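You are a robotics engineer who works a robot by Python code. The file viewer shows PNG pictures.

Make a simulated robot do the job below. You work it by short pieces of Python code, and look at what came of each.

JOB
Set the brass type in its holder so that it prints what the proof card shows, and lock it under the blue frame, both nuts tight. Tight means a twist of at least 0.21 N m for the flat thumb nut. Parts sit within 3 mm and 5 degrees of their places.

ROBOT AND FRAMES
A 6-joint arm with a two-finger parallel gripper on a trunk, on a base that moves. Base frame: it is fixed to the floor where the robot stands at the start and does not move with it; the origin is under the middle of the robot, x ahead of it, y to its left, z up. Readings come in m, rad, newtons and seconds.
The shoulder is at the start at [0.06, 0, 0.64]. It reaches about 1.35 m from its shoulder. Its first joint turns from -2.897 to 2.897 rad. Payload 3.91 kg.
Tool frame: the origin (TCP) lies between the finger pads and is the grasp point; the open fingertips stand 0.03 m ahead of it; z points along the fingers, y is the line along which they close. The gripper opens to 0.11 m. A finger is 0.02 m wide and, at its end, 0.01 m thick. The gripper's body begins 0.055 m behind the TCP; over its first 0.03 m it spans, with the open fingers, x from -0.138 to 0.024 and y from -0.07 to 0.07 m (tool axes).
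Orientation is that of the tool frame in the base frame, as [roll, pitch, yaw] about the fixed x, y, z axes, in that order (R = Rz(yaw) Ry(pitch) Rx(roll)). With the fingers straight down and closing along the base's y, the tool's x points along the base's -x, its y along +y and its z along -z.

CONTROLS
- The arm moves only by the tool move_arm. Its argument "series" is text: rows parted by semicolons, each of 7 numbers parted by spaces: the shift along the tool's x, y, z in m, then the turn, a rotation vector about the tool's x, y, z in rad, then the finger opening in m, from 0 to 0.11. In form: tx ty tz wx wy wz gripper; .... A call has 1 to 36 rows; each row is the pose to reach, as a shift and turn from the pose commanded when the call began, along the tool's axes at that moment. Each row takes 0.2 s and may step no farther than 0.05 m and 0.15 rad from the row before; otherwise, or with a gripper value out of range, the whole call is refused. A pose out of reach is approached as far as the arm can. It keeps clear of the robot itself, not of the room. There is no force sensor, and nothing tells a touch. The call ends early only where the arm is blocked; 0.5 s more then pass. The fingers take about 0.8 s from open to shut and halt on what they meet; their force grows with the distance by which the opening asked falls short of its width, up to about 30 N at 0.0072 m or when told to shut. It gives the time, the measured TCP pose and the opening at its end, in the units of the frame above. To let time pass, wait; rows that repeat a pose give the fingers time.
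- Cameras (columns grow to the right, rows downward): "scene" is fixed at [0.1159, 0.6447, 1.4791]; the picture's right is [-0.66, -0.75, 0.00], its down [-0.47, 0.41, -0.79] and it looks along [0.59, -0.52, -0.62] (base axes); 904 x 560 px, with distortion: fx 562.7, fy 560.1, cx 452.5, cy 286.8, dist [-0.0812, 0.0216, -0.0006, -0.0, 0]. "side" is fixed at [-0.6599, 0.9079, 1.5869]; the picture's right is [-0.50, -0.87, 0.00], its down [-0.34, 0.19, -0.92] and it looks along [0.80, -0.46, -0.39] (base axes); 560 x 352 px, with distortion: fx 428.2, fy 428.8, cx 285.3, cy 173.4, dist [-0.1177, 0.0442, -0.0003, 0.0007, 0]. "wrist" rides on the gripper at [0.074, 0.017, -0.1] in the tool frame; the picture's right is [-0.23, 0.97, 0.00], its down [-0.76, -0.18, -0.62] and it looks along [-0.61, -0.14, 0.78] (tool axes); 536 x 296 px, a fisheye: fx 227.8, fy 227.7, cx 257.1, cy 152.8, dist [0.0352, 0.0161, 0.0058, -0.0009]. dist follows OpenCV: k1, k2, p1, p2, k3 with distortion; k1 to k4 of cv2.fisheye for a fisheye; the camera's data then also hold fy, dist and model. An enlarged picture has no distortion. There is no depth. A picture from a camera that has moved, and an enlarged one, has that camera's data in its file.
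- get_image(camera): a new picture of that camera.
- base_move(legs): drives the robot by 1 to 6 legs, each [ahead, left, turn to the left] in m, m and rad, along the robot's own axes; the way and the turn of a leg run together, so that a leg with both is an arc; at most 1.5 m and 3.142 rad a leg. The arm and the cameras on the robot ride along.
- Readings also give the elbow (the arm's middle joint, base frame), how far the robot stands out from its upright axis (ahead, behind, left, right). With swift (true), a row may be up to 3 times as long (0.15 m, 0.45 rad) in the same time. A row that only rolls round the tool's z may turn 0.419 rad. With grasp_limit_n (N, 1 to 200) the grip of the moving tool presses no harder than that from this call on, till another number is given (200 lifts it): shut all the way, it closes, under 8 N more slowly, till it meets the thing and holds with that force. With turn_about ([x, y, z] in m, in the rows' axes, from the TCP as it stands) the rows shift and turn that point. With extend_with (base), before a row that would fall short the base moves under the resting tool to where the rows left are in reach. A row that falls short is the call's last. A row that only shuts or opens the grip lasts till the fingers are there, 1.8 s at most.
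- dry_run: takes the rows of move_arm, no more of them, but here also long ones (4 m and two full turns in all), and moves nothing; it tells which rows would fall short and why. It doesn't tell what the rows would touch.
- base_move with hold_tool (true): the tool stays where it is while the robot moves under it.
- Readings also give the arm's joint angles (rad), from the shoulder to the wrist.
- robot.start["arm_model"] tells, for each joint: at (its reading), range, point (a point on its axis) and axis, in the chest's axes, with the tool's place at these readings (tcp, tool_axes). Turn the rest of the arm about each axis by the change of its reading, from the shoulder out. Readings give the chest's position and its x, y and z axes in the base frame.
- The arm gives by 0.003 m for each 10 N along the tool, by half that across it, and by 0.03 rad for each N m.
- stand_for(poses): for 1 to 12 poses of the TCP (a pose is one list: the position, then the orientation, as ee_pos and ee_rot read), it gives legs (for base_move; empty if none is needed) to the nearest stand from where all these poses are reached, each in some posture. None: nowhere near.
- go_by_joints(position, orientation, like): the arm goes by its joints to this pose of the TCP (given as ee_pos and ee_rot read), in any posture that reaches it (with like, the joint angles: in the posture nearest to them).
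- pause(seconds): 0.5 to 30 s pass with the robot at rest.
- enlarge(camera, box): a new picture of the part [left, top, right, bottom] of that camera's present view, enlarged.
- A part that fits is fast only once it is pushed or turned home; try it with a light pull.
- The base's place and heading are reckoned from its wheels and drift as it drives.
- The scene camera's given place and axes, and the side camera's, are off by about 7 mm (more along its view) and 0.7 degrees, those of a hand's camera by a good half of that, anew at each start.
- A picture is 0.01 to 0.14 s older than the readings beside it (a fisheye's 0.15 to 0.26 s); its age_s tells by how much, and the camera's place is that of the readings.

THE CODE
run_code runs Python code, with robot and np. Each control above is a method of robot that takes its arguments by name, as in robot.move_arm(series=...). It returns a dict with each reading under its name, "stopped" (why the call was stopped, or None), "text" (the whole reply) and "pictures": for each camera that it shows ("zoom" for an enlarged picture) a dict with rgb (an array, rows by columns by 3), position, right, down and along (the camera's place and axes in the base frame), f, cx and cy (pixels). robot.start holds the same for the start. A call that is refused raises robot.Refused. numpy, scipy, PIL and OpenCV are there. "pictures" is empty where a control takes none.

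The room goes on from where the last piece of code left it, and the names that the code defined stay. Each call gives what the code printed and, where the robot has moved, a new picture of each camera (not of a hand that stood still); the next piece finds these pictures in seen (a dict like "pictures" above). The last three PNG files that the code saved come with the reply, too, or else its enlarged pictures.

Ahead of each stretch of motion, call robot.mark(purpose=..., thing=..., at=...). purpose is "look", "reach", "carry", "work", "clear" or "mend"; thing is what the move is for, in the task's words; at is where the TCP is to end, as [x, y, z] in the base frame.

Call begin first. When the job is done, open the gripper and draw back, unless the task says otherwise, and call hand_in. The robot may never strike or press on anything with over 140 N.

Request:
begin()

```text
The code runs in /workdir/runs/start0.
time_s: 0.0
ee_pos: [0.5336, -0.2618, 1.1337]
ee_rot: [-3.141, -0.001, -3.141]
width: 0.11
joint angles: [0.506, -0.08, 0.0, 1.541, 0.0, 1.679, -0.506]
elbow: [0.0584, 0.0008, 1.2351]
robot x, y, heading: [-0.0033, 0.0005, 0.003]
stands out: [0.673, 0.305, 0.305, 0.331]
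chest position: [0.0616, -0.0002, 0.6385]
chest axes: [[1.0, 0.0, -0.0024], [0.0, 1.0, 0.0008], [0.0024, -0.0008, 1.0]]
at 0 s; pictures: scene, wrist, side
```

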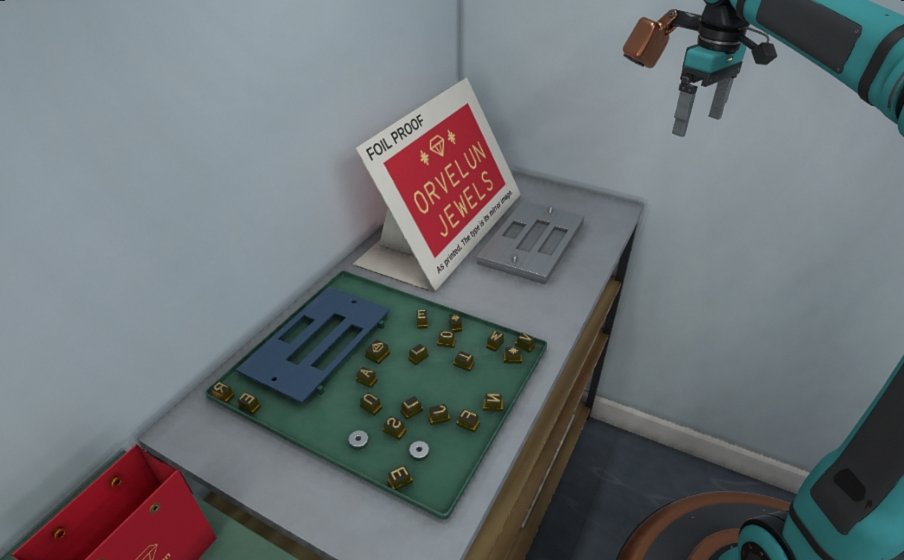

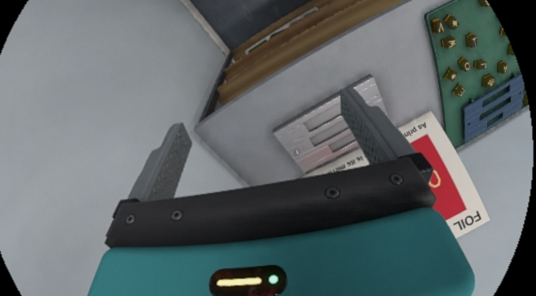

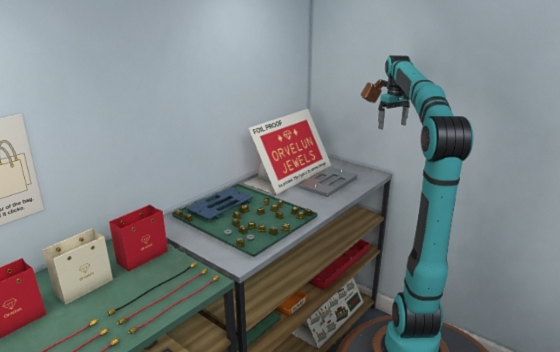

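```python
print(robot.start.keys())
for k,v in robot.start.items():
    if k!='pictures': print(k,v)
for k,v in robot.start['pictures'].items():
    print(k,{a:b for a,b in v.items() if a!='rgb'})
from PIL import Image
import cv2
Z={}
def zoom(cam,box,name):
    r=robot.enlarge(camera=cam,box=box)
    p=r['pictures']['zoom']
    Z[name]=p
    Image.fromarray(p['rgb']).save(name+'.png')
    print(name,p['rgb'].shape,{a:b for a,b in p.items() if a!='rgb'})
    return p
zoom('scene',[350,70,530,290],'card')
zoom('scene',[470,185,600,295],'holder')
zoom('scene',[340,290,560,500],'tray')
```

```text
dict_keys(['stopped', 'text', 'time_s', 'ee_pos', 'ee_rot', 'width', 'joint angles', 'elbow', 'robot x, y, heading', 'stands out', 'chest position', 'chest axes', 'pictures', 'arm_model'])
stopped None
text time_s: 0.0
ee_pos: [0.5336, -0.2618, 1.1337]
ee_rot: [-3.141, -0.001, -3.141]
width: 0.11
joint angles: [0.506, -0.08, 0.0, 1.541, 0.0, 1.679, -0.506]
elbow: [0.0584, 0.0008, 1.2351]
robot x, y, heading: [-0.0033, 0.0005, 0.003]
stands out: [0.673, 0.305, 0.305, 0.331]
chest position: [0.0616, -0.0002, 0.6385]
chest axes: [[1.0, 0.0, -0.0024], [0.0, 1.0, 0.0008], [0.0024, -0.0008, 1.0]]
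time_s 0.0
ee_pos [0.5336, -0.2618, 1.1337]
ee_rot [-3.141, -0.001, -3.141]
width 0.11
joint angles [0.506, -0.08, 0.0, 1.541, 0.0, 1.679, -0.506]
elbow [0.0584, 0.0008, 1.2351]
robot x, y, heading [-0.0033, 0.0005, 0.003]
stands out [0.673, 0.305, 0.305, 0.331]
chest position [0.0616, -0.0002, 0.6385]
chest axes [[1.0, 0.0, -0.0024], [0.0, 1.0, 0.0008], [0.0024, -0.0008, 1.0]]
arm_model {'at': [0.50562, -0.07994, 0.0, 1.5406, 0.00087, 1.67953, -0.50527], 'range': [[-2.86234, 2.86234], [-1.46608, 2.05949], [0.0, 0.0], [0.03491, 2.56563], [-2.86234, 2.86234], [-2.00713, 2.00713], [-3.00197, 3.00197]], 'point': [[-0.0012, 0.0004, -0.1493], [-0.0015, 0.0005, 0.0007], [-0.0144, 0.0075, 0.1779], [-0.004, 0.0016, 0.5953], [0.1436, -0.0802, 0.6609], [0.4671, -0.2593, 0.7027], [0.4674, -0.2594, 0.6327]], 'axis': [[0.0024, -0.0008, -1.0], [0.4843, 0.8749, 0.0005], [0.0, 0.0, 0.0], [0.4843, 0.8749, 0.0005], [0.8693, -0.4813, 0.1123], [0.4843, 0.8749, 0.0013], [0.004, -0.0008, -1.0]], 'slides': [False, False, False, False, False, False, False], 'tcp': [0.4679, -0.2595, 0.4977], 'tool_axes': [[-1.0, 0.0002, -0.004], [0.0002, 1.0, -0.0008], [0.004, -0.0008, -1.0]]}
scene {'position': array([0.1159, 0.6447, 1.4791]), 'right': array([-0.6583, -0.7527,  0.    ]), 'down': array([-0.4662,  0.4077, -0.7852]), 'along': array([ 0.591 , -0.5169, -0.6193]), 'f': 562.7, 'cx': 452.5, 'cy': 286.8, 'fy': 560.1, 'dist': array([-0.0812,  0.0216, -0.0006, -0.    ,  0.    ]), 'model': 'radial', 'age_s': 0.114}
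wrist {'position': array([ 0.4593, -0.2455,  1.2341]), 'right': array([0.2279, 0.9737, 0.0022]), 'down': array([ 0.7618, -0.1798,  0.6224]), 'along': array([ 0.6064, -0.1402, -0.7827]), 'f': 227.8, 'cx': 257.1, 'cy': 152.8, 'fy': 227.7, 'dist': array([ 0.0352,  0.0161,  0.0058, -0.0009]), 'model': 'fisheye', 'age_s': 0.199}
side {'position': array([-0.6599,  0.9079,  1.5869]), 'right': array([-0.4979, -0.8673,  0.    ]), 'down': array([-0.3395,  0.1949, -0.9202]), 'along': array([ 0.7981, -0.4581, -0.3914]), 'f': 428.2, 'cx': 285.3, 'cy': 173.4, 'fy': 428.8, 'dist': array([-0.1177,  0.0442, -0.0003,  0.0007,  0.    ]), 'model': 'radial', 'age_s': 0.14}
card (564, 904, 3) {'position': array([0.1159, 0.6447, 1.4791]), 'right': array([-0.6583, -0.7527,  0.    ]), 'down': array([-0.4662,  0.4077, -0.7852]), 'along': array([ 0.591 , -0.5169, -0.6193]), 'f': 1416.8, 'cx': 484.0, 'cy': 556.0, 'age_s': 0.114}
holder (564, 904, 3) {'position': array([0.1159, 0.6447, 1.4791]), 'right': array([-0.6583, -0.7527,  0.    ]), 'down': array([-0.4662,  0.4077, -0.7852]), 'along': array([ 0.591 , -0.5169, -0.6193]), 'f': 2849.1, 'cx': 31.2, 'cy': 521.9, 'age_s': 0.114}
tray (564, 904, 3) {'position': array([0.1159, 0.6447, 1.4791]), 'right': array([-0.6583, -0.7527,  0.    ]), 'down': array([-0.4662,  0.4077, -0.7852]), 'along': array([ 0.591 , -0.5169, -0.6193]), 'f': 1481.2, 'cx': 458.6, 'cy': -8.6, 'age_s': 0.114}
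at 0 s; pictures: card.png, holder.png, tray.png
```

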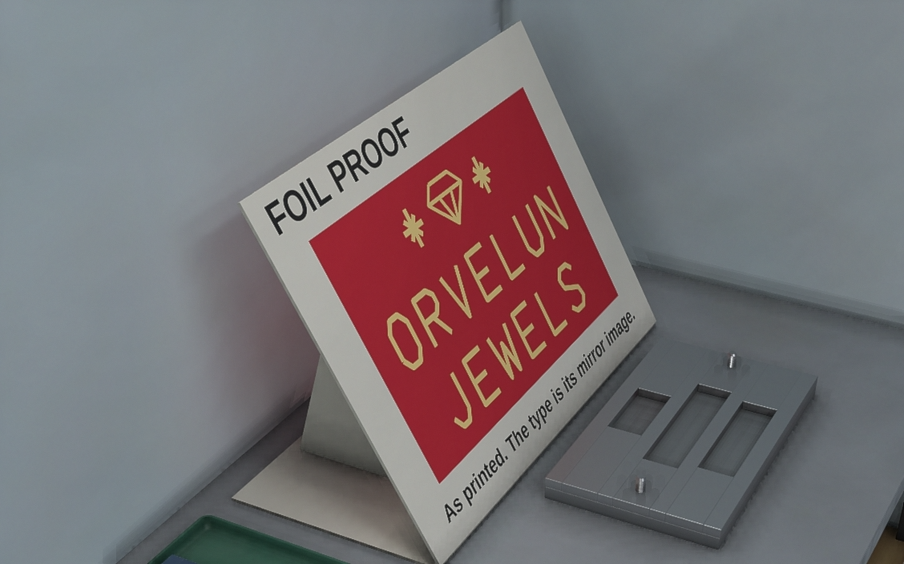

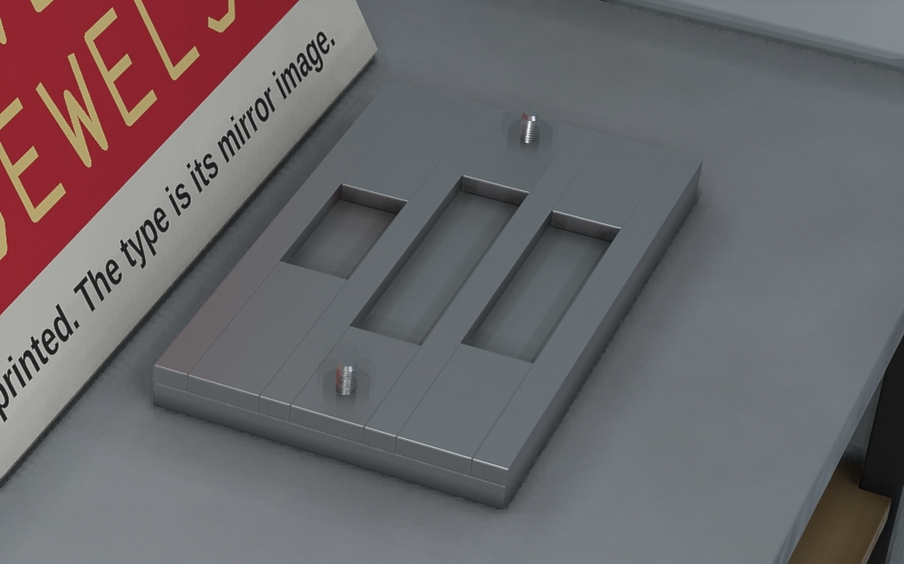

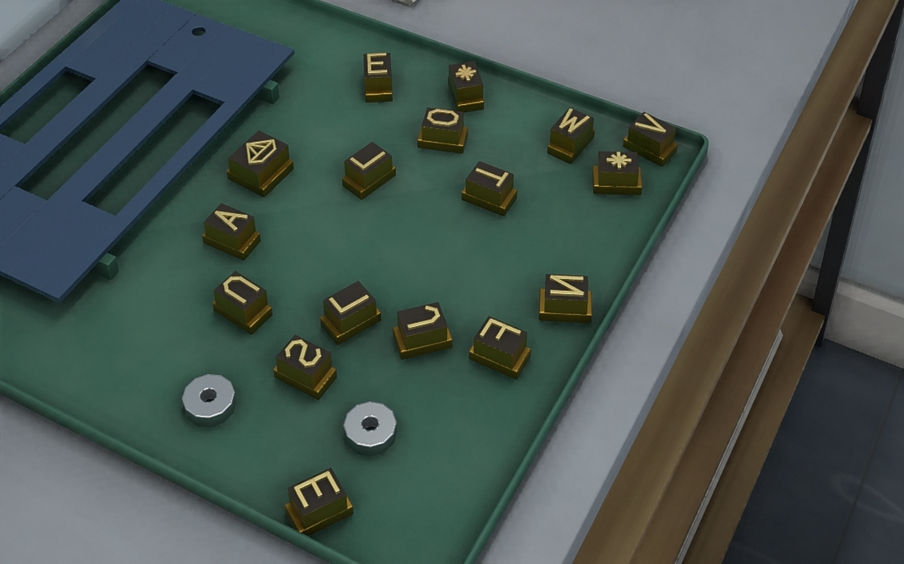

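```python
zoom('scene',[400,295,550,389],'t1')
zoom('scene',[340,385,515,495],'t2')
zoom('scene',[195,280,405,425],'t3')
```

```text
t1 (564, 904, 3) {'position': array([0.1159, 0.6447, 1.4791]), 'right': array([-0.6583, -0.7527,  0.    ]), 'down': array([-0.4662,  0.4077, -0.7852]), 'along': array([ 0.591 , -0.5169, -0.6193]), 'f': 3341.8, 'cx': 317.2, 'cy': -49.1, 'age_s': 0.114}
t2 (564, 904, 3) {'position': array([0.1159, 0.6447, 1.4791]), 'right': array([-0.6583, -0.7527,  0.    ]), 'down': array([-0.4662,  0.4077, -0.7852]), 'along': array([ 0.591 , -0.5169, -0.6193]), 'f': 2799.0, 'cx': 578.6, 'cy': -492.1, 'age_s': 0.114}
t3 (564, 904, 3) {'position': array([0.1159, 0.6447, 1.4791]), 'right': array([-0.6583, -0.7527,  0.    ]), 'down': array([-0.4662,  0.4077, -0.7852]), 'along': array([ 0.591 , -0.5169, -0.6193]), 'f': 2132.3, 'cx': 1040.6, 'cy': 25.9, 'age_s': 0.114}
at 0 s; pictures: t1.png, t2.png, t3.png
```

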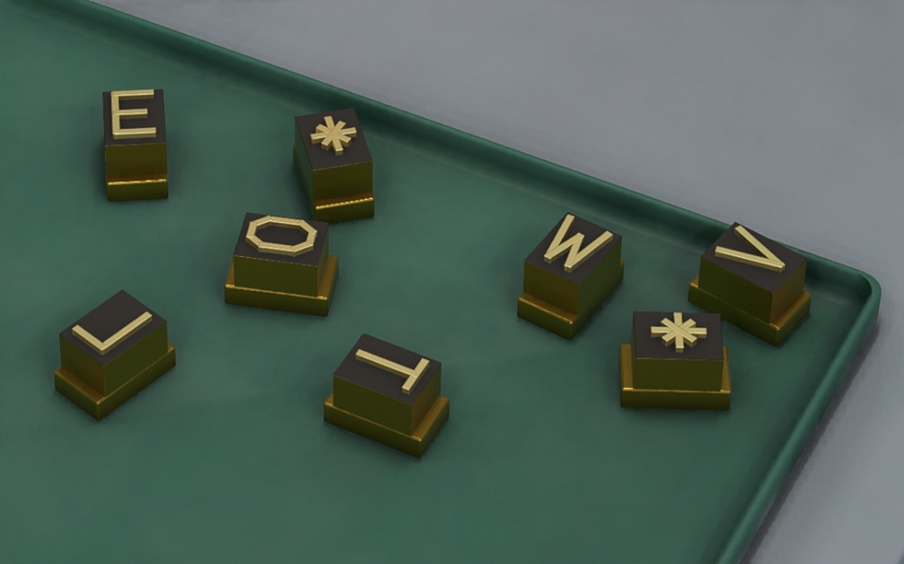

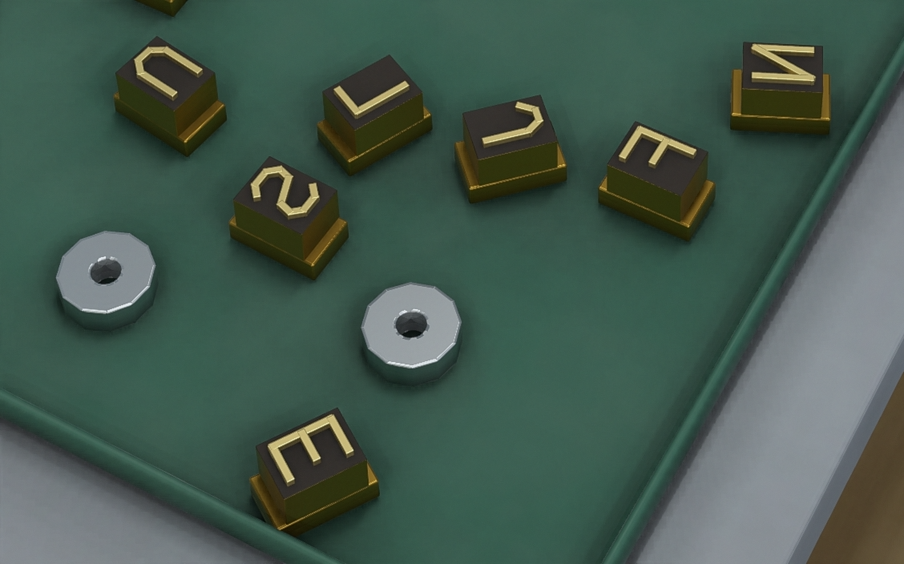

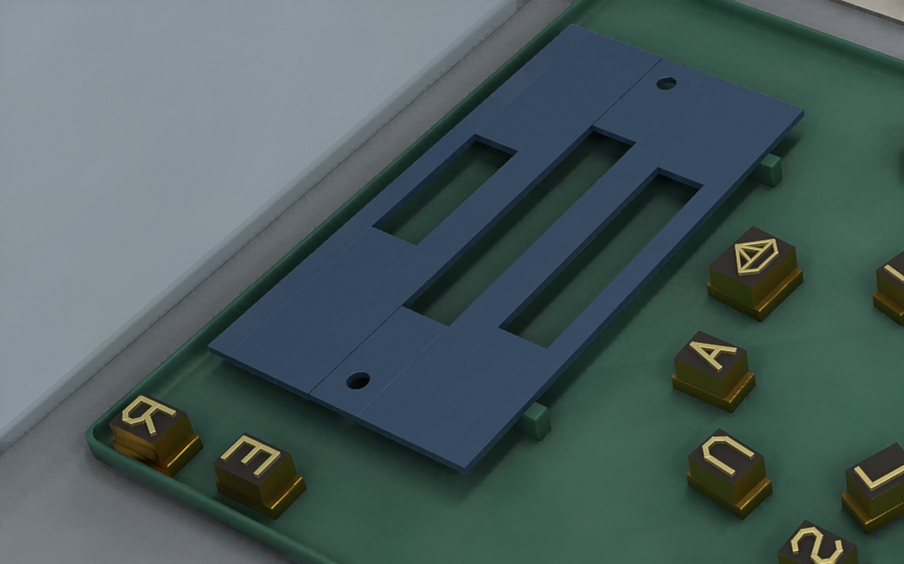

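```python
zoom('side',[170,180,325,260],'s1')
zoom('side',[285,150,378,208],'s2')
zoom('wrist',[260,55,400,185],'w1')
```

```text
s1 (350, 560, 3) {'position': array([-0.6599,  0.9079,  1.5869]), 'right': array([-0.4979, -0.8673,  0.    ]), 'down': array([-0.3395,  0.1949, -0.9202]), 'along': array([ 0.7981, -0.4581, -0.3914]), 'f': 1528.9, 'cx': 417.4, 'cy': 6.6, 'age_s': 0.14}
s2 (350, 560, 3) {'position': array([-0.6599,  0.9079,  1.5869]), 'right': array([-0.4979, -0.8673,  0.    ]), 'down': array([-0.3395,  0.1949, -0.9202]), 'along': array([ 0.7981, -0.4581, -0.3914]), 'f': 2564.7, 'cx': 1.5, 'cy': 141.2, 'age_s': 0.14}
w1 (536, 536, 3) {'position': array([ 0.4593, -0.2455,  1.2341]), 'right': array([0.2279, 0.9737, 0.0022]), 'down': array([ 0.7618, -0.1798,  0.6224]), 'along': array([ 0.6064, -0.1402, -0.7827]), 'f': 721.3, 'cx': -9.4, 'cy': 396.3, 'age_s': 0.199}
at 0 s; pictures: s1.png, s2.png, w1.png
```

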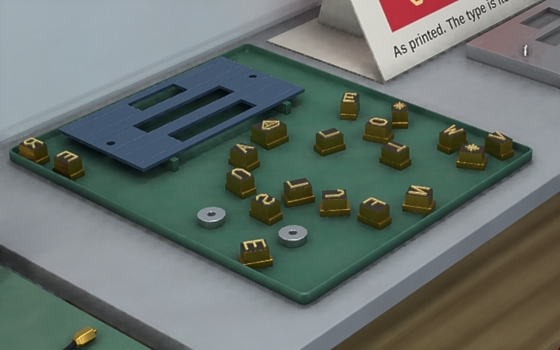

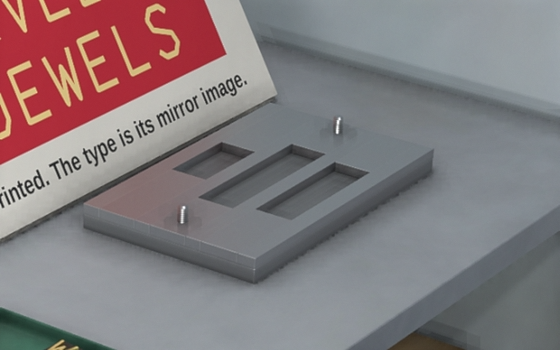

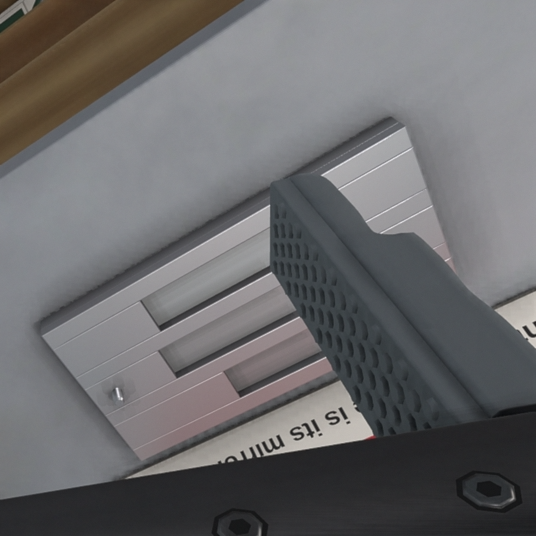

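```python
np.set_printoptions(precision=4,suppress=True,linewidth=160)
from scipy.spatial.transform import Rotation as Rot
from scipy.optimize import least_squares
def ray(p,u,v):
    fx=p['f']; fy=p.get('fy',fx)
    x=(u-p['cx'])/fx; y=(v-p['cy'])/fy
    if 'dist' in p and p.get('model')=='fisheye':
        K=np.array([[fx,0,p['cx']],[0,fy,p['cy']],[0,0,1]])
        x,y=cv2.fisheye.undistortPoints(np.array([[[u,v]]],float),K,np.array(p['dist']))[0,0]
    elif 'dist' in p:
        K=np.array([[fx,0,p['cx']],[0,fy,p['cy']],[0,0,1]])
        x,y=cv2.undistortPoints(np.array([[[u,v]]],float),K,np.array(p['dist']))[0,0]
    d=p['along']+x*p['right']+y*p['down']
    return np.array(p['position']),d/np.linalg.norm(d)
def onz(p,u,v,z):
    o,d=ray(p,u,v); return o+d*(z-o[2])/d[2]
def tri(*obs):
    A=np.zeros((3,3));b=np.zeros(3);R=[]
    for p,u,v in obs:
        o,d=ray(p,u,v);M=np.eye(3)-np.outer(d,d);A+=M;b+=M@o;R.append((o,M))
    X=np.linalg.solve(A,b)
    return X,[round(float(np.linalg.norm(M@(X-o))),4) for o,M in R]
def proj(p,X):
    X=np.atleast_2d(X)-p['position']
    c=np.stack([X@p['right'],X@p['down'],X@p['along']],1)
    fx=p['f']; fy=p.get('fy',fx)
    K=np.array([[fx,0,p['cx']],[0,fy,p['cy']],[0,0,1]])
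    if p.get('model')=='fisheye':
        return cv2.fisheye.projectPoints(c[None],np.zeros(3),np.zeros(3),K,np.array(p['dist']))[0][0]
    if 'dist' in p:
        return cv2.projectPoints(c,np.zeros(3),np.zeros(3),K,np.array(p['dist']))[0][:,0]
    return np.stack([c[:,0]/c[:,2]*fx+p['cx'],c[:,1]/c[:,2]*fy+p['cy']],1)
print('holder near corner',tri((Z['holder'],508,470),(Z['s2'],255,261)))
print('holder corner far-left',tri((Z['holder'],155,366),(Z['s2'],84,204),))
print('holder corner right',tri((Z['holder'],702,162),(Z['s2'],433,150),(Z['w1'],42,335)))
print('holder corner near',tri((Z['holder'],508,470),(Z['s2'],255,261),(Z['w1'],405,126)))
print('stud1 top',tri((Z['holder'],346,368),(Z['s2'],183,207)))
print('stud2 top',tri((Z['holder'],529,117),(Z['s2'],338,117),(Z['w1'],120,400)))
print('frame corner',tri((Z['t3'],468,468),(Z['s1'],141,168)))
print('frame corner',tri((Z['t3'],804,112),(Z['s1'],304,90)))
print('frame corner',tri((Z['t3'],209,349),(Z['s1'],59,128)))
print('nut',tri((Z['t2'],411,323),(Z['s1'],292,233)))
print('nut',tri((Z['t2'],106,269),(Z['s1'],211,215)))
S=robot.start['pictures']
print('card top L',tri((S['scene'],357,148),(S['side'],247,127)))
print('card top R',tri((S['scene'],467,78),(S['side'],308,109)))
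print('card bot L',tri((S['scene'],435,290),(S['side'],277,193)))
print('card bot R',tri((Z['holder'],377,52),(Z['s2'],277,96)))
```

```text
holder near corner (array([ 0.6468, -0.0528,  0.818 ]), [0.0091, 0.0091])
holder corner far-left (array([0.7862, 0.0009, 0.818 ]), [0.0088, 0.0088])
holder corner right (array([ 0.73  , -0.2732,  0.8266]), [0.01, 0.0101, 0.0014])
holder corner near (array([ 0.6427, -0.0484,  0.8217]), [0.0092, 0.0091, 0.0006])
stud1 top (array([ 0.722 , -0.0417,  0.8314]), [0.0083, 0.0083])
stud2 top (array([ 0.7902, -0.2285,  0.8397]), [0.0095, 0.0091, 0.001])
frame corner (array([0.6908, 0.4552, 0.8115]), [0.0074, 0.0074])
frame corner (array([0.7767, 0.2259, 0.8116]), [0.0077, 0.0077])
frame corner (array([0.8231, 0.5029, 0.8095]), [0.0052, 0.0052])
nut (array([0.5104, 0.37  , 0.8042]), [0.0061, 0.0061])
nut (array([0.5862, 0.4232, 0.8002]), [0.0059, 0.0059])
card top L (array([0.8714, 0.2011, 1.0842]), [0.0091, 0.0091])
card top R (array([ 1.0255, -0.189 ,  1.0777]), [0.0096, 0.0096])
card bot L (array([0.7722, 0.1209, 0.8053]), [0.0055, 0.0055])
card bot R (array([ 0.9096, -0.2594,  0.8103]), [0.0108, 0.0108])
at 0 s; pictures: none, as the robot has not moved
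```

```python
zoom('scene',[610,0,830,140],'g1')
zoom('side',[340,60,440,140],'g2')
zoom('wrist',[110,70,440,240],'g3')
```

```text
g1 (564, 904, 3) {'position': array([0.1159, 0.6447, 1.4791]), 'right': array([-0.6583, -0.7527,  0.    ]), 'down': array([-0.4662,  0.4077, -0.7852]), 'along': array([ 0.591 , -0.5169, -0.6193]), 'f': 2063.7, 'cx': -568.9, 'cy': 1111.1, 'age_s': 0.114}
g2 (350, 560, 3) {'position': array([-0.6599,  0.9079,  1.5869]), 'right': array([-0.4979, -0.8673,  0.    ]), 'down': array([-0.3395,  0.1949, -0.9202]), 'along': array([ 0.7981, -0.4581, -0.3914]), 'f': 1820.1, 'cx': -172.7, 'cy': 492.1, 'age_s': 0.14}
g3 (536, 536, 3) {'position': array([ 0.4593, -0.2455,  1.2341]), 'right': array([0.2279, 0.9737, 0.0022]), 'down': array([ 0.7618, -0.1798,  0.6224]), 'along': array([ 0.6064, -0.1402, -0.7827]), 'f': 294.7, 'cx': 228.1, 'cy': 263.8, 'age_s': 0.199}
at 0 s; pictures: g1.png, g2.png, g3.png
```

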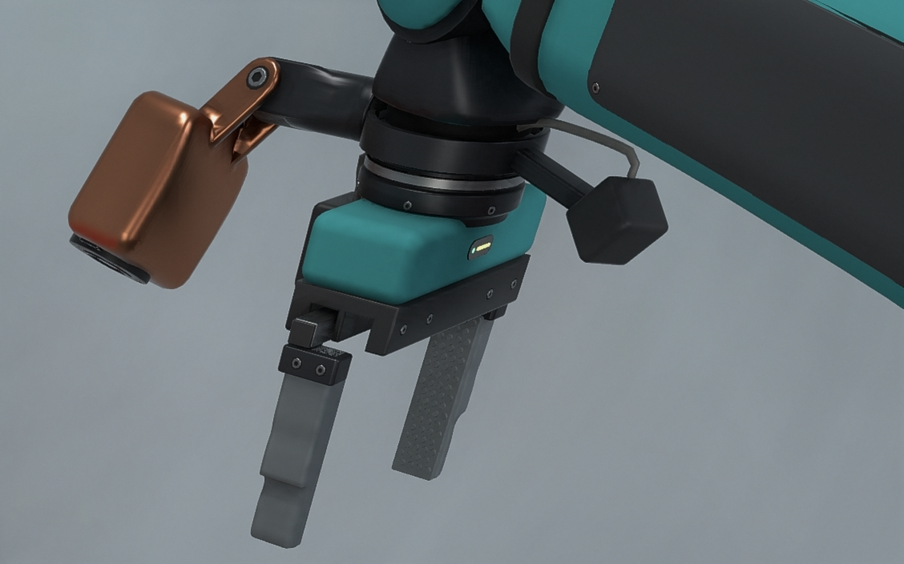

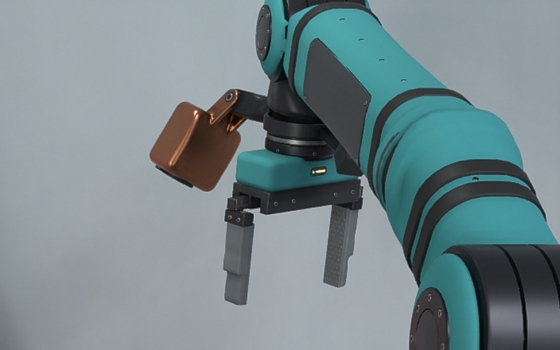

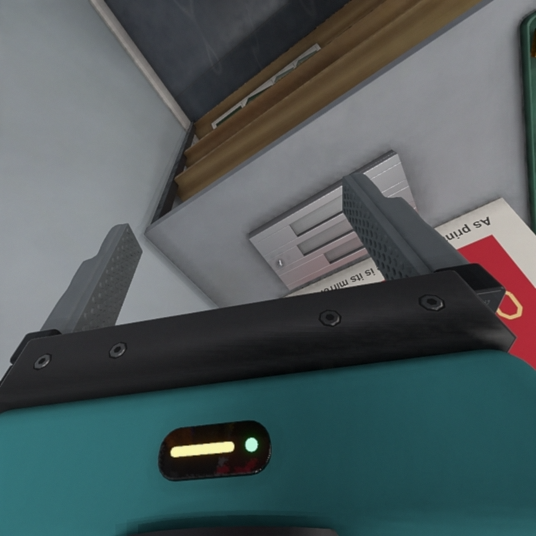

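```python
zoom('scene',[625,60,775,153],'g4')
zoom('wrist',[125,112,215,202],'g5')
zoom('wrist',[325,75,415,165],'g6')
```

```text
g4 (564, 904, 3) {'position': array([0.1159, 0.6447, 1.4791]), 'right': array([-0.6583, -0.7527,  0.    ]), 'down': array([-0.4662,  0.4077, -0.7852]), 'along': array([ 0.591 , -0.5169, -0.6193]), 'f': 3162.5, 'cx': -979.1, 'cy': 1328.1, 'age_s': 0.114}
g5 (536, 536, 3) {'position': array([ 0.4593, -0.2455,  1.2341]), 'right': array([0.2279, 0.9737, 0.0022]), 'down': array([ 0.7618, -0.1798,  0.6224]), 'along': array([ 0.6064, -0.1402, -0.7827]), 'f': 1147.4, 'cx': 750.2, 'cy': 243.5, 'age_s': 0.199}
g6 (536, 536, 3) {'position': array([ 0.4593, -0.2455,  1.2341]), 'right': array([0.2279, 0.9737, 0.0022]), 'down': array([ 0.7618, -0.1798,  0.6224]), 'along': array([ 0.6064, -0.1402, -0.7827]), 'f': 1002.7, 'cx': -307.3, 'cy': 444.3, 'age_s': 0.199}
at 0 s; pictures: g4.png, g5.png, g6.png
```

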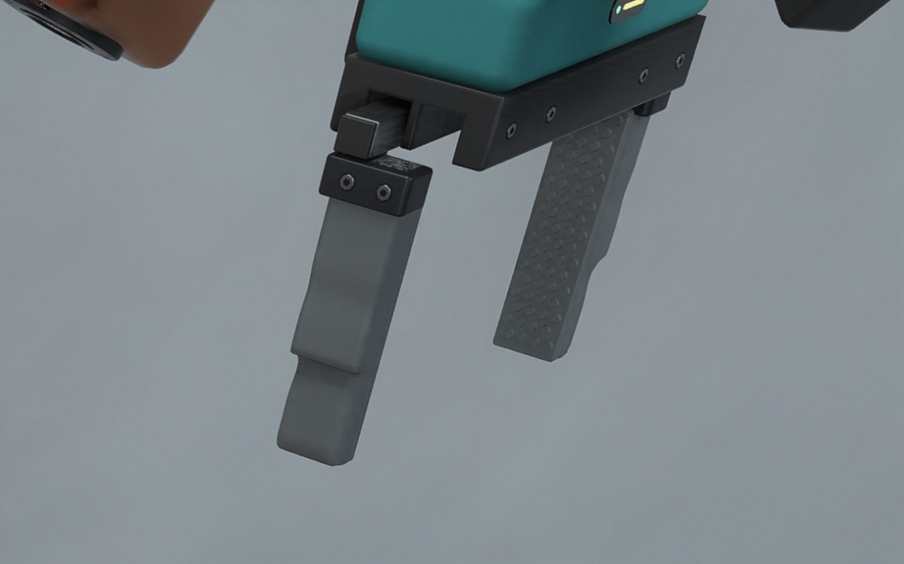

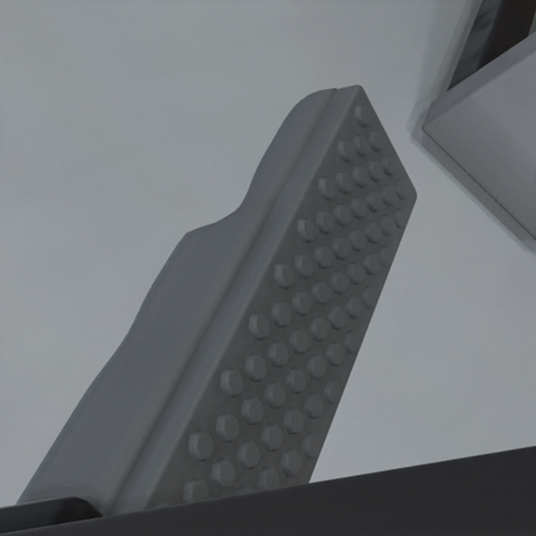

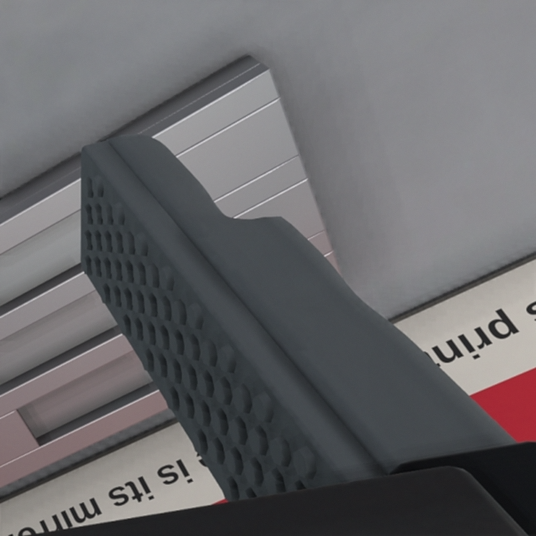

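```python
zoom('wrist',[420,0,520,100],'w2')
zoom('wrist',[268,100,358,190],'w3')
zoom('wrist',[440,60,530,150],'w4')
```

```text
w2 (536, 536, 3) {'position': array([ 0.4593, -0.2455,  1.2341]), 'right': array([0.2279, 0.9737, 0.0022]), 'down': array([ 0.7618, -0.1798,  0.6224]), 'along': array([ 0.6064, -0.1402, -0.7827]), 'f': 287.2, 'cx': -80.0, 'cy': 615.7, 'age_s': 0.199}
w3 (536, 536, 3) {'position': array([ 0.4593, -0.2455,  1.2341]), 'right': array([0.2279, 0.9737, 0.0022]), 'down': array([ 0.7618, -0.1798,  0.6224]), 'along': array([ 0.6064, -0.1402, -0.7827]), 'f': 1245.1, 'cx': -59.7, 'cy': 314.7, 'age_s': 0.199}
w4 (536, 536, 3) {'position': array([ 0.4593, -0.2455,  1.2341]), 'right': array([0.2279, 0.9737, 0.0022]), 'down': array([ 0.7618, -0.1798,  0.6224]), 'along': array([ 0.6064, -0.1402, -0.7827]), 'f': 251.7, 'cx': -4.0, 'cy': 539.7, 'age_s': 0.199}
at 0 s; pictures: w2.png, w3.png, w4.png
```

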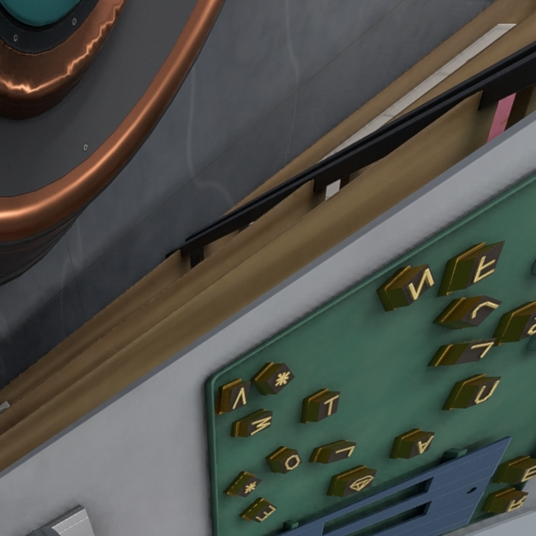

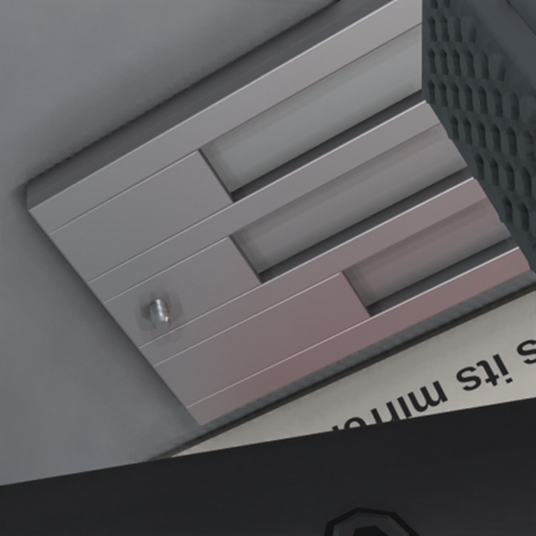

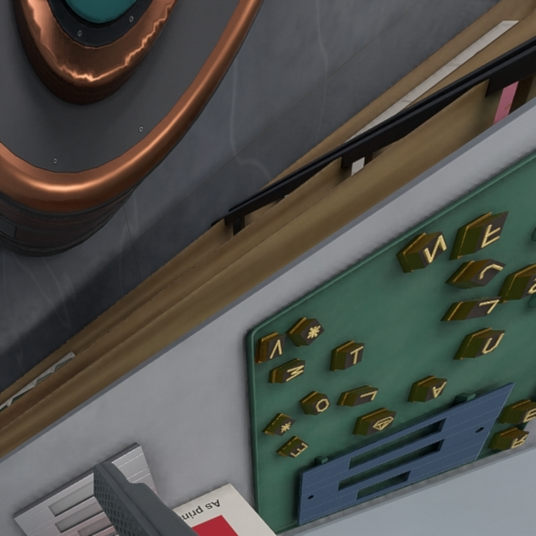

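```python
def camRT(p): return np.stack([p['right'],p['down'],p['along']],1), np.array(p['position'])
def norm_xy(p,u,v):
    o,d=ray(p,u,v); R,_=camRT(p); c=np.linalg.solve(R,d); return c[:2]/c[2]
def poseRT(r): return Rot.from_euler('xyz',r['ee_rot']).as_matrix(), np.array(r['ee_pos'])
R0,P0=poseRT(robot.start)
Rw,Pw=camRT(S['wrist'])
Rtc=R0.T@Rw; Ptc=R0.T@(Pw-P0)
print(Rtc,Ptc)
def orth(R):
    U,_,V=np.linalg.svd(R); return U@V
Rtc=orth(Rtc)
POSES={0:(R0,P0)}
OBS=[]
def ob(cam,pic,pose,name,u,v,s=1.5):
    p=Z[pic] if isinstance(pic,str) else pic
    OBS.append((cam,pose,name,norm_xy(p,u,v),s/p['f']))
TP={'fL+':[0.01,-0.055,0.03],'fL-':[-0.01,-0.055,0.03],'fR+':[0.01,0.055,0.03],'fR-':[-0.01,0.055,0.03]}
ob('wrist','g5',0,'fL+',359,84,3);ob('wrist','g5',0,'fL-',418,194,3);ob('wrist','g6',0,'fR+',81,146,3);ob('wrist','g6',0,'fR-',81,267,3)
ob('scene','g4',0,'fL-',492,344);ob('scene','g4',0,'fL+',553,362);ob('scene','g4',0,'fR+',353,461)
ob('side','g2',0,'fL-',323,282);ob('side','g2',0,'fL+',338,288);ob('side','g2',0,'fR+',247,303)
for n,a,b,c in [('hNL',(508,470),(255,261),('g6',270,69)),('hNR',(702,162),(433,150),('w3',28,210)),('hFL',(155,366),(84,204),None),
   ('p3NR',(621,229),(369,172),('w3',199,151)),('p3FR',(553,211),(335,163),('w3',234,203)),('p2NR',(530,193),(324,153),('w3',230,236)),('p2FR',(462,176),(292,144),('w3',263,284)),
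   ('p1NR',(407,201),(253,152),('w3',341,271)),('p1FR',(342,184),(220,143),('w3',371,318)),('st2',(529,117),(338,117),('w3',162,320)),('st1',(346,368),(183,207),None)]:
    ob('scene','holder',0,n,*a);ob('side','s2',0,n,*b)
    if c: ob('wrist',c[0],0,n,c[1],c[2])
for n,a,b,c in [('*a',('t1',678,330),(473,150),(282,378)),('*b',('t1',333,133),(400,106),(249,487)),('O',('t1',281,234),(378,122),(292,463)),('N',('t2',783,63),(419,191),(420,285)),
    ('S',('t2',285,191),(266,200),None),('nut1',('t2',411,323),(292,233),None),('nut2',('t2',106,269),(211,215),None),('fh1',('t3',358,380),(111,143),(471,490)),('fh2',('t3',666,83),(253,76),None),
    ('fNL',('t3',468,468),(141,168),(511,437)),('fNR',('t3',804,112),(304,90),None)]:
    ob('scene',a[0],0,n,a[1],a[2]);ob('side','s1',0,n,*b)
    if c: ob('wrist','w2',0,n,*c)
NOM={'scene':(orth(camRT(S['scene'])[0]),camRT(S['scene'])[1]),'side':(orth(camRT(S['side'])[0]),camRT(S['side'])[1]),'wrist':(Rtc,Ptc)}
CAL={k:np.zeros(6) for k in NOM}
DP={}
def campose(cam,pose=None,cal=None,dp=None):
    c=(cal or CAL)[cam]; R,P=NOM[cam]
    R=R@Rot.from_rotvec(c[:3]).as_matrix(); P=P+c[3:]
    if cam=='wrist':
        Rt,Pt=toolpose(pose,dp); return Rt@R,Pt+Rt@P
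    return R,P
def toolpose(pose,dp=None):
    Rt,Pt=POSES[pose]; d=(DP if dp is None else dp).get(pose,np.zeros(6))
    return Rot.from_rotvec(d[:3]).as_matrix()@Rt,Pt+d[3:]
PTS={}
def BA(sp=0.0005,sr=0.001,extra=None,verbose=True):
    names=sorted({o[2] for o in OBS if o[2] not in TP})
    for n in names:
        if n not in PTS:
            A=np.zeros((3,3));b=np.zeros(3)
            for cam,pose,nn,xy,s in OBS:
                if nn==n:
                    R,o=campose(cam,pose);d=R@np.r_[xy,1];d/=np.linalg.norm(d);M=np.eye(3)-np.outer(d,d);A+=M;b+=M@o
            PTS[n]=np.linalg.lstsq(A,b,rcond=None)[0]
    ps=sorted({o[1] for o in OBS}); cams=['scene','side','wrist']
    x0=np.concatenate([CAL[c] for c in cams]+[DP.get(p,np.zeros(6)) for p in ps]+[PTS[n] for n in names])
    def unpack(x):
        cal={c:x[6*i:6*i+6] for i,c in enumerate(cams)}
        dp={p:x[18+6*i:24+6*i] for i,p in enumerate(ps)}
        k=18+6*len(ps)
        return cal,dp,{n:x[k+3*i:k+3*i+3] for i,n in enumerate(names)}
    def f(x):
        cal,dp,pts=unpack(x);r=[];cache={}
        tp={p:toolpose(p,dp) for p in ps}
        for cam,pose,n,xy,s in OBS:
            key=(cam,pose if cam=='wrist' else 0)
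            if key not in cache: cache[key]=campose(cam,pose,cal,dp)
            R,P=cache[key]
            X=tp[pose][1]+tp[pose][0]@np.array(TP[n]) if n in TP else pts[n]
            c=R.T@(X-P); r+=list((c[:2]/c[2]-xy)/s)
        for c in cams:
            k=0.6 if c=='wrist' else 1
            r+=list(cal[c][:3]/(0.012*k))+list(cal[c][3:]/(0.008*k))
        for p in ps: r+=list(dp[p][:3]/sr)+list(dp[p][3:]/sp)
        if extra: r+=list(extra(pts))
        return np.array(r)
    sol=least_squares(f,x0,x_scale=0.001,loss='soft_l1',f_scale=2)
    cal,dp,pts=unpack(sol.x);CAL.update(cal);DP.update(dp);PTS.update(pts)
    cov=np.linalg.inv(sol.jac.T@sol.jac);sd=np.sqrt(np.diag(cov))
    if verbose:
        for i,c in enumerate(cams): print(c,CAL[c],'+-',sd[6*i:6*i+6])
        for p in ps: print('pose',p,DP[p])
        k=18+6*len(ps)
        for i,n in enumerate(names): print(n,PTS[n],sd[k+3*i:k+3*i+3])
        r=sol.fun[:2*len(OBS)].reshape(-1,2)
        print('rms',np.sqrt((r**2).mean()))
        for o,e in zip(OBS,r):
            if np.abs(e).max()>2: print('  big',o[:3],e)
BA()
```

```text
[[-0.2285 -0.7611 -0.6071]
 [ 0.9736 -0.1806 -0.1401]
 [-0.003  -0.6231  0.7822]] [ 0.0744  0.0163 -0.1003]
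scene [-0.0099 -0.0122 -0.0056 -0.002  -0.0016  0.0009] +- [0.0036 0.0036 0.0038 0.0035 0.0036 0.0037]
side [ 0.0013 -0.0009 -0.0068  0.0028 -0.0033 -0.0011] +- [0.0037 0.003  0.0042 0.0062 0.0054 0.0059]
wrist [-0.0043  0.001   0.0005  0.0017 -0.002  -0.0046] +- [0.0047 0.0053 0.0029 0.0007 0.001  0.0007]
pose 0 [-0.     -0.     -0.0002 -0.      0.      0.    ]
*a [0.5447 0.1489 0.8241] [0.0022 0.0023 0.0025]
*b [0.6677 0.1679 0.8239] [0.0026 0.0024 0.0028]
N [0.4941 0.2415 0.8234] [0.0024 0.0025 0.0028]
O [0.6448 0.2071 0.8242] [0.0026 0.0025 0.0029]
S [0.5535 0.3822 0.8226] [0.0036 0.0032 0.0046]
fNL [0.6755 0.4635 0.82  ] [0.0036 0.0032 0.004 ]
fNR [0.7637 0.2387 0.819 ] [0.0059 0.0039 0.0057]
fh1 [0.7447 0.4752 0.8206] [0.004  0.0033 0.0042]
fh2 [0.8222 0.2773 0.8206] [0.007  0.0041 0.0063]
hFL [0.7849 0.0095 0.8176] [0.0043 0.0036 0.0039]
hNL [ 0.6471 -0.0452  0.8184] [0.002  0.0018 0.0021]
hNR [ 0.7419 -0.2761  0.8175] [0.0023 0.0021 0.0023]
nut1 [0.5008 0.3779 0.8122] [0.0032 0.0031 0.0043]
nut2 [0.5729 0.4322 0.8102] [0.0038 0.0032 0.0048]
p1FR [ 0.8308 -0.1415  0.8187] [0.0027 0.0021 0.0026]
p1NR [ 0.8027 -0.1531  0.8185] [0.0025 0.002  0.0025]
p2FR [ 0.801  -0.1859  0.819 ] [0.0025 0.002  0.0025]
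p2NR [ 0.7725 -0.1973  0.8194] [0.0024 0.002  0.0023]
p3FR [ 0.7566 -0.1945  0.8189] [0.0023 0.0019 0.0023]
p3NR [ 0.7288 -0.2057  0.8191] [0.0022 0.0019 0.0022]
st1 [ 0.7233 -0.0348  0.8296] [0.0036 0.0034 0.0035]
st2 [ 0.8027 -0.2303  0.8302] [0.0026 0.0021 0.0024]
rms 0.46007628866588
at 0 s; pictures: none, as the robot has not moved
```

```python
from PIL import ImageDraw
def zq(cam,box):
    return robot.enlarge(camera=cam,box=[int(round(b)) for b in box])['pictures']['zoom']
def cal_pic(p,cam,pose=None):
    R,P=campose(cam,pose); q=dict(p); q.update(position=P,right=R[:,0],down=R[:,1],along=R[:,2]); return q
def rect(pics,c,ex,ey,w,h,res):
    # image right = ex, image down = ey
    W,H=int(w/res),int(h/res)
    uu,vv=np.meshgrid((np.arange(W)-(W-1)/2)*res,(np.arange(H)-(H-1)/2)*res)
    X=(np.array(c)+uu[...,None]*np.array(ex)+vv[...,None]*np.array(ey)).reshape(-1,3)
    out=np.zeros((H,W,3),np.uint8)
    for p in pics:
        uv=proj(p,X).reshape(H,W,2).astype(np.float32)
        im=cv2.remap(p['rgb'],uv[...,0],uv[...,1],cv2.INTER_CUBIC)
        m=(uv[...,0]>1)&(uv[...,1]>1)&(uv[...,0]<p['rgb'].shape[1]-2)&(uv[...,1]<p['rgb'].shape[0]-2)
        out[m]=im[m]
    return out
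TR=[zq('scene',[x,y,x+150,y+94]) for x in (195,305,415) for y in (265,325,385,440)]
HP=[zq('scene',[455,195,605,289])]
im=rect([cal_pic(p,'scene') for p in TR],[0.66,0.35,0.823],[0,-1,0],[-1,0,0],0.54,0.52,0.0005)
Image.fromarray(im).save('top.png')
im=rect([cal_pic(p,'scene') for p in HP],[0.76,-0.13,0.8187],[0,-1,0],[-1,0,0],0.32,0.27,0.0003)
Image.fromarray(im).save('toph.png')
```

```text
at 0 s; pictures: top.png, toph.png
```

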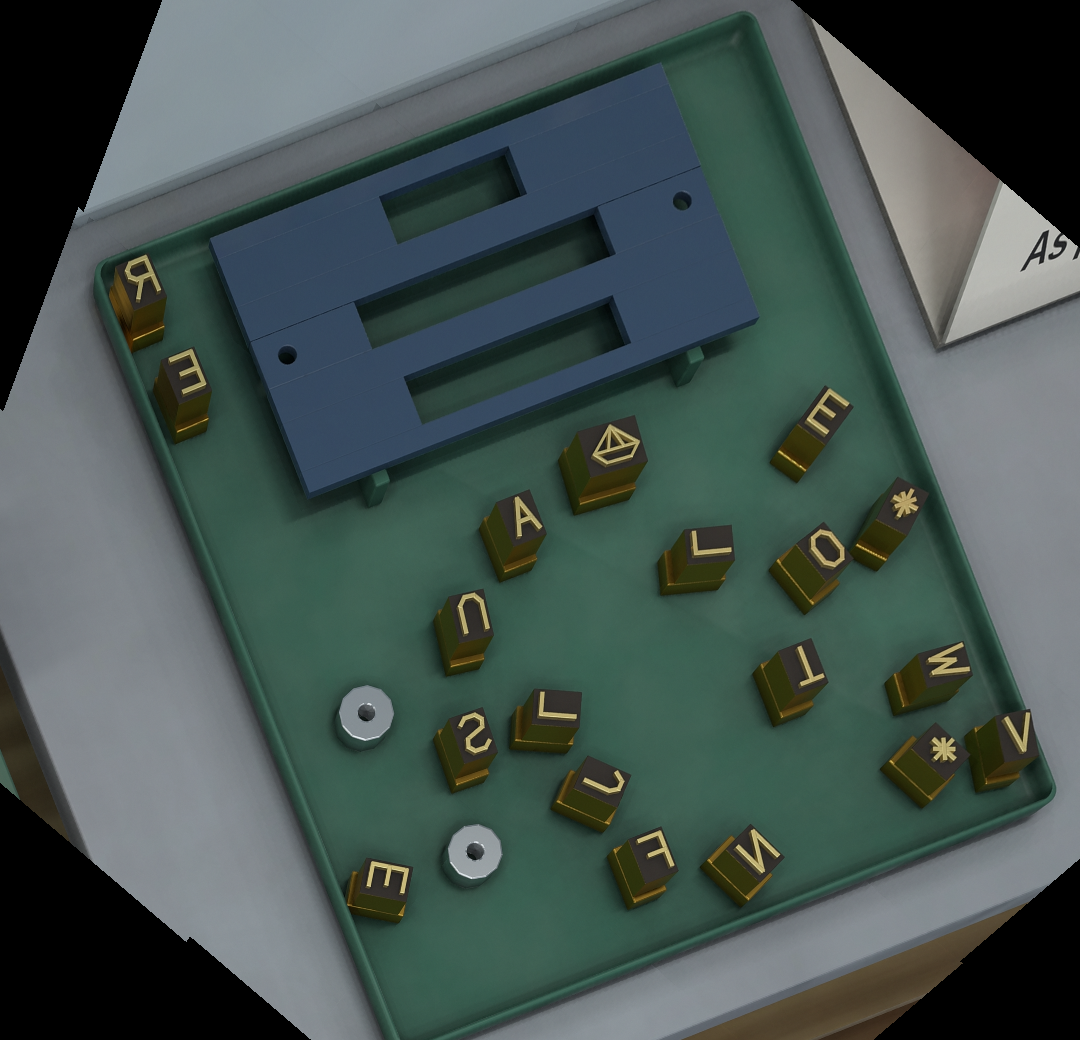

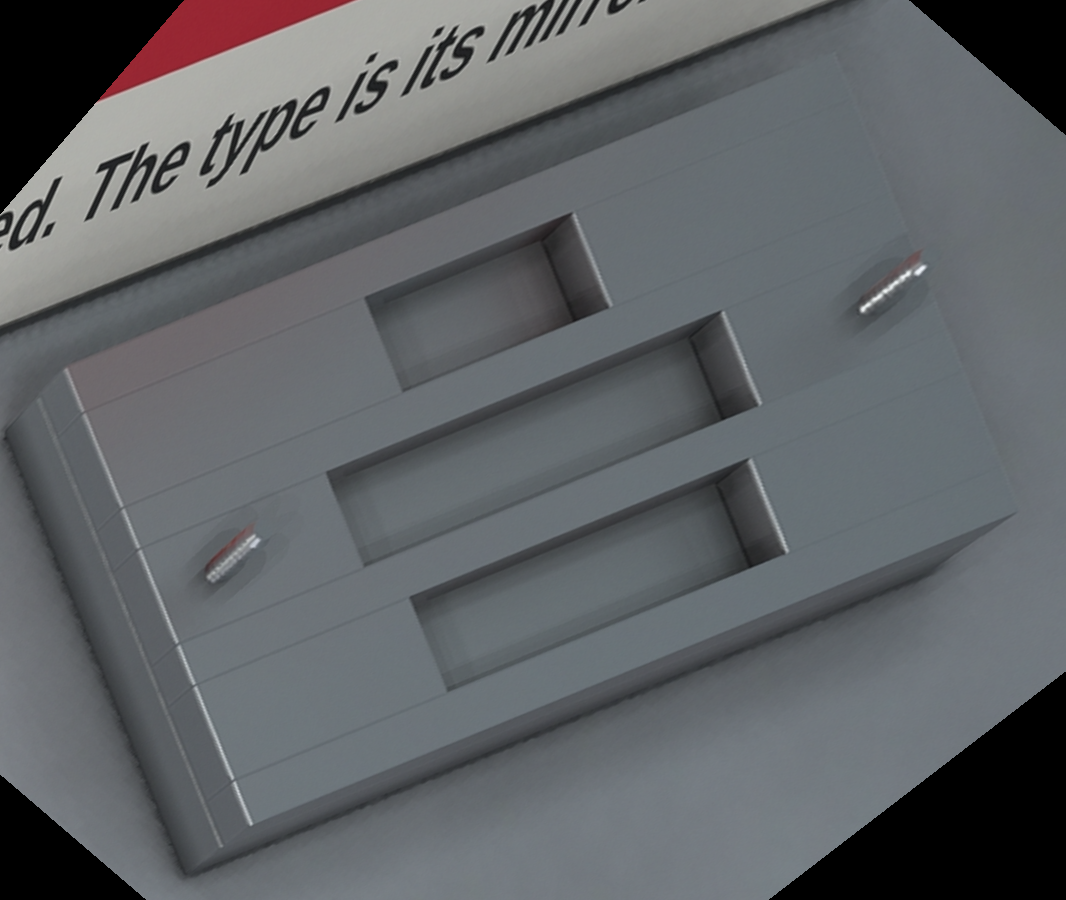

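```python
def crop(p,box,k=4,name=None,grid=20):
    l,t,r,b=box
    im=Image.fromarray(p['rgb'][t:b,l:r]).resize(((r-l)*k,(b-t)*k),Image.BICUBIC)
    d=ImageDraw.Draw(im)
    if grid:
        for x in range((l//grid+1)*grid,r,grid):
            d.line([((x-l+.5)*k,0),((x-l+.5)*k,8)],fill=(255,255,0)); d.text(((x-l+.5)*k+2,8),str(x),fill=(255,255,0))
        for y in range((t//grid+1)*grid,b,grid):
            d.line([(0,(y-t+.5)*k),(8,(y-t+.5)*k)],fill=(255,255,0)); d.text((10,(y-t+.5)*k-5),str(y),fill=(255,255,0))
    if name: im.save(name+'.png')
    return im
zoom('scene',[380,385,530,479],'t4')
zoom('scene',[230,325,380,419],'t5')
crop(Z['t4'],[440,30,760,300],3,'c1')
```

```text
t4 (564, 904, 3) {'position': array([0.1159, 0.6447, 1.4791]), 'right': array([-0.6583, -0.7527,  0.    ]), 'down': array([-0.4662,  0.4077, -0.7852]), 'along': array([ 0.591 , -0.5169, -0.6193]), 'f': 3290.6, 'cx': 437.2, 'cy': -578.6, 'age_s': 0.114}
t5 (564, 904, 3) {'position': array([0.1159, 0.6447, 1.4791]), 'right': array([-0.6583, -0.7527,  0.    ]), 'down': array([-0.4662,  0.4077, -0.7852]), 'along': array([ 0.591 , -0.5169, -0.6193]), 'f': 3281.8, 'cx': 1323.8, 'cy': -224.2, 'age_s': 0.114}
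at 0 s; pictures: t4.png, t5.png, c1.png
```

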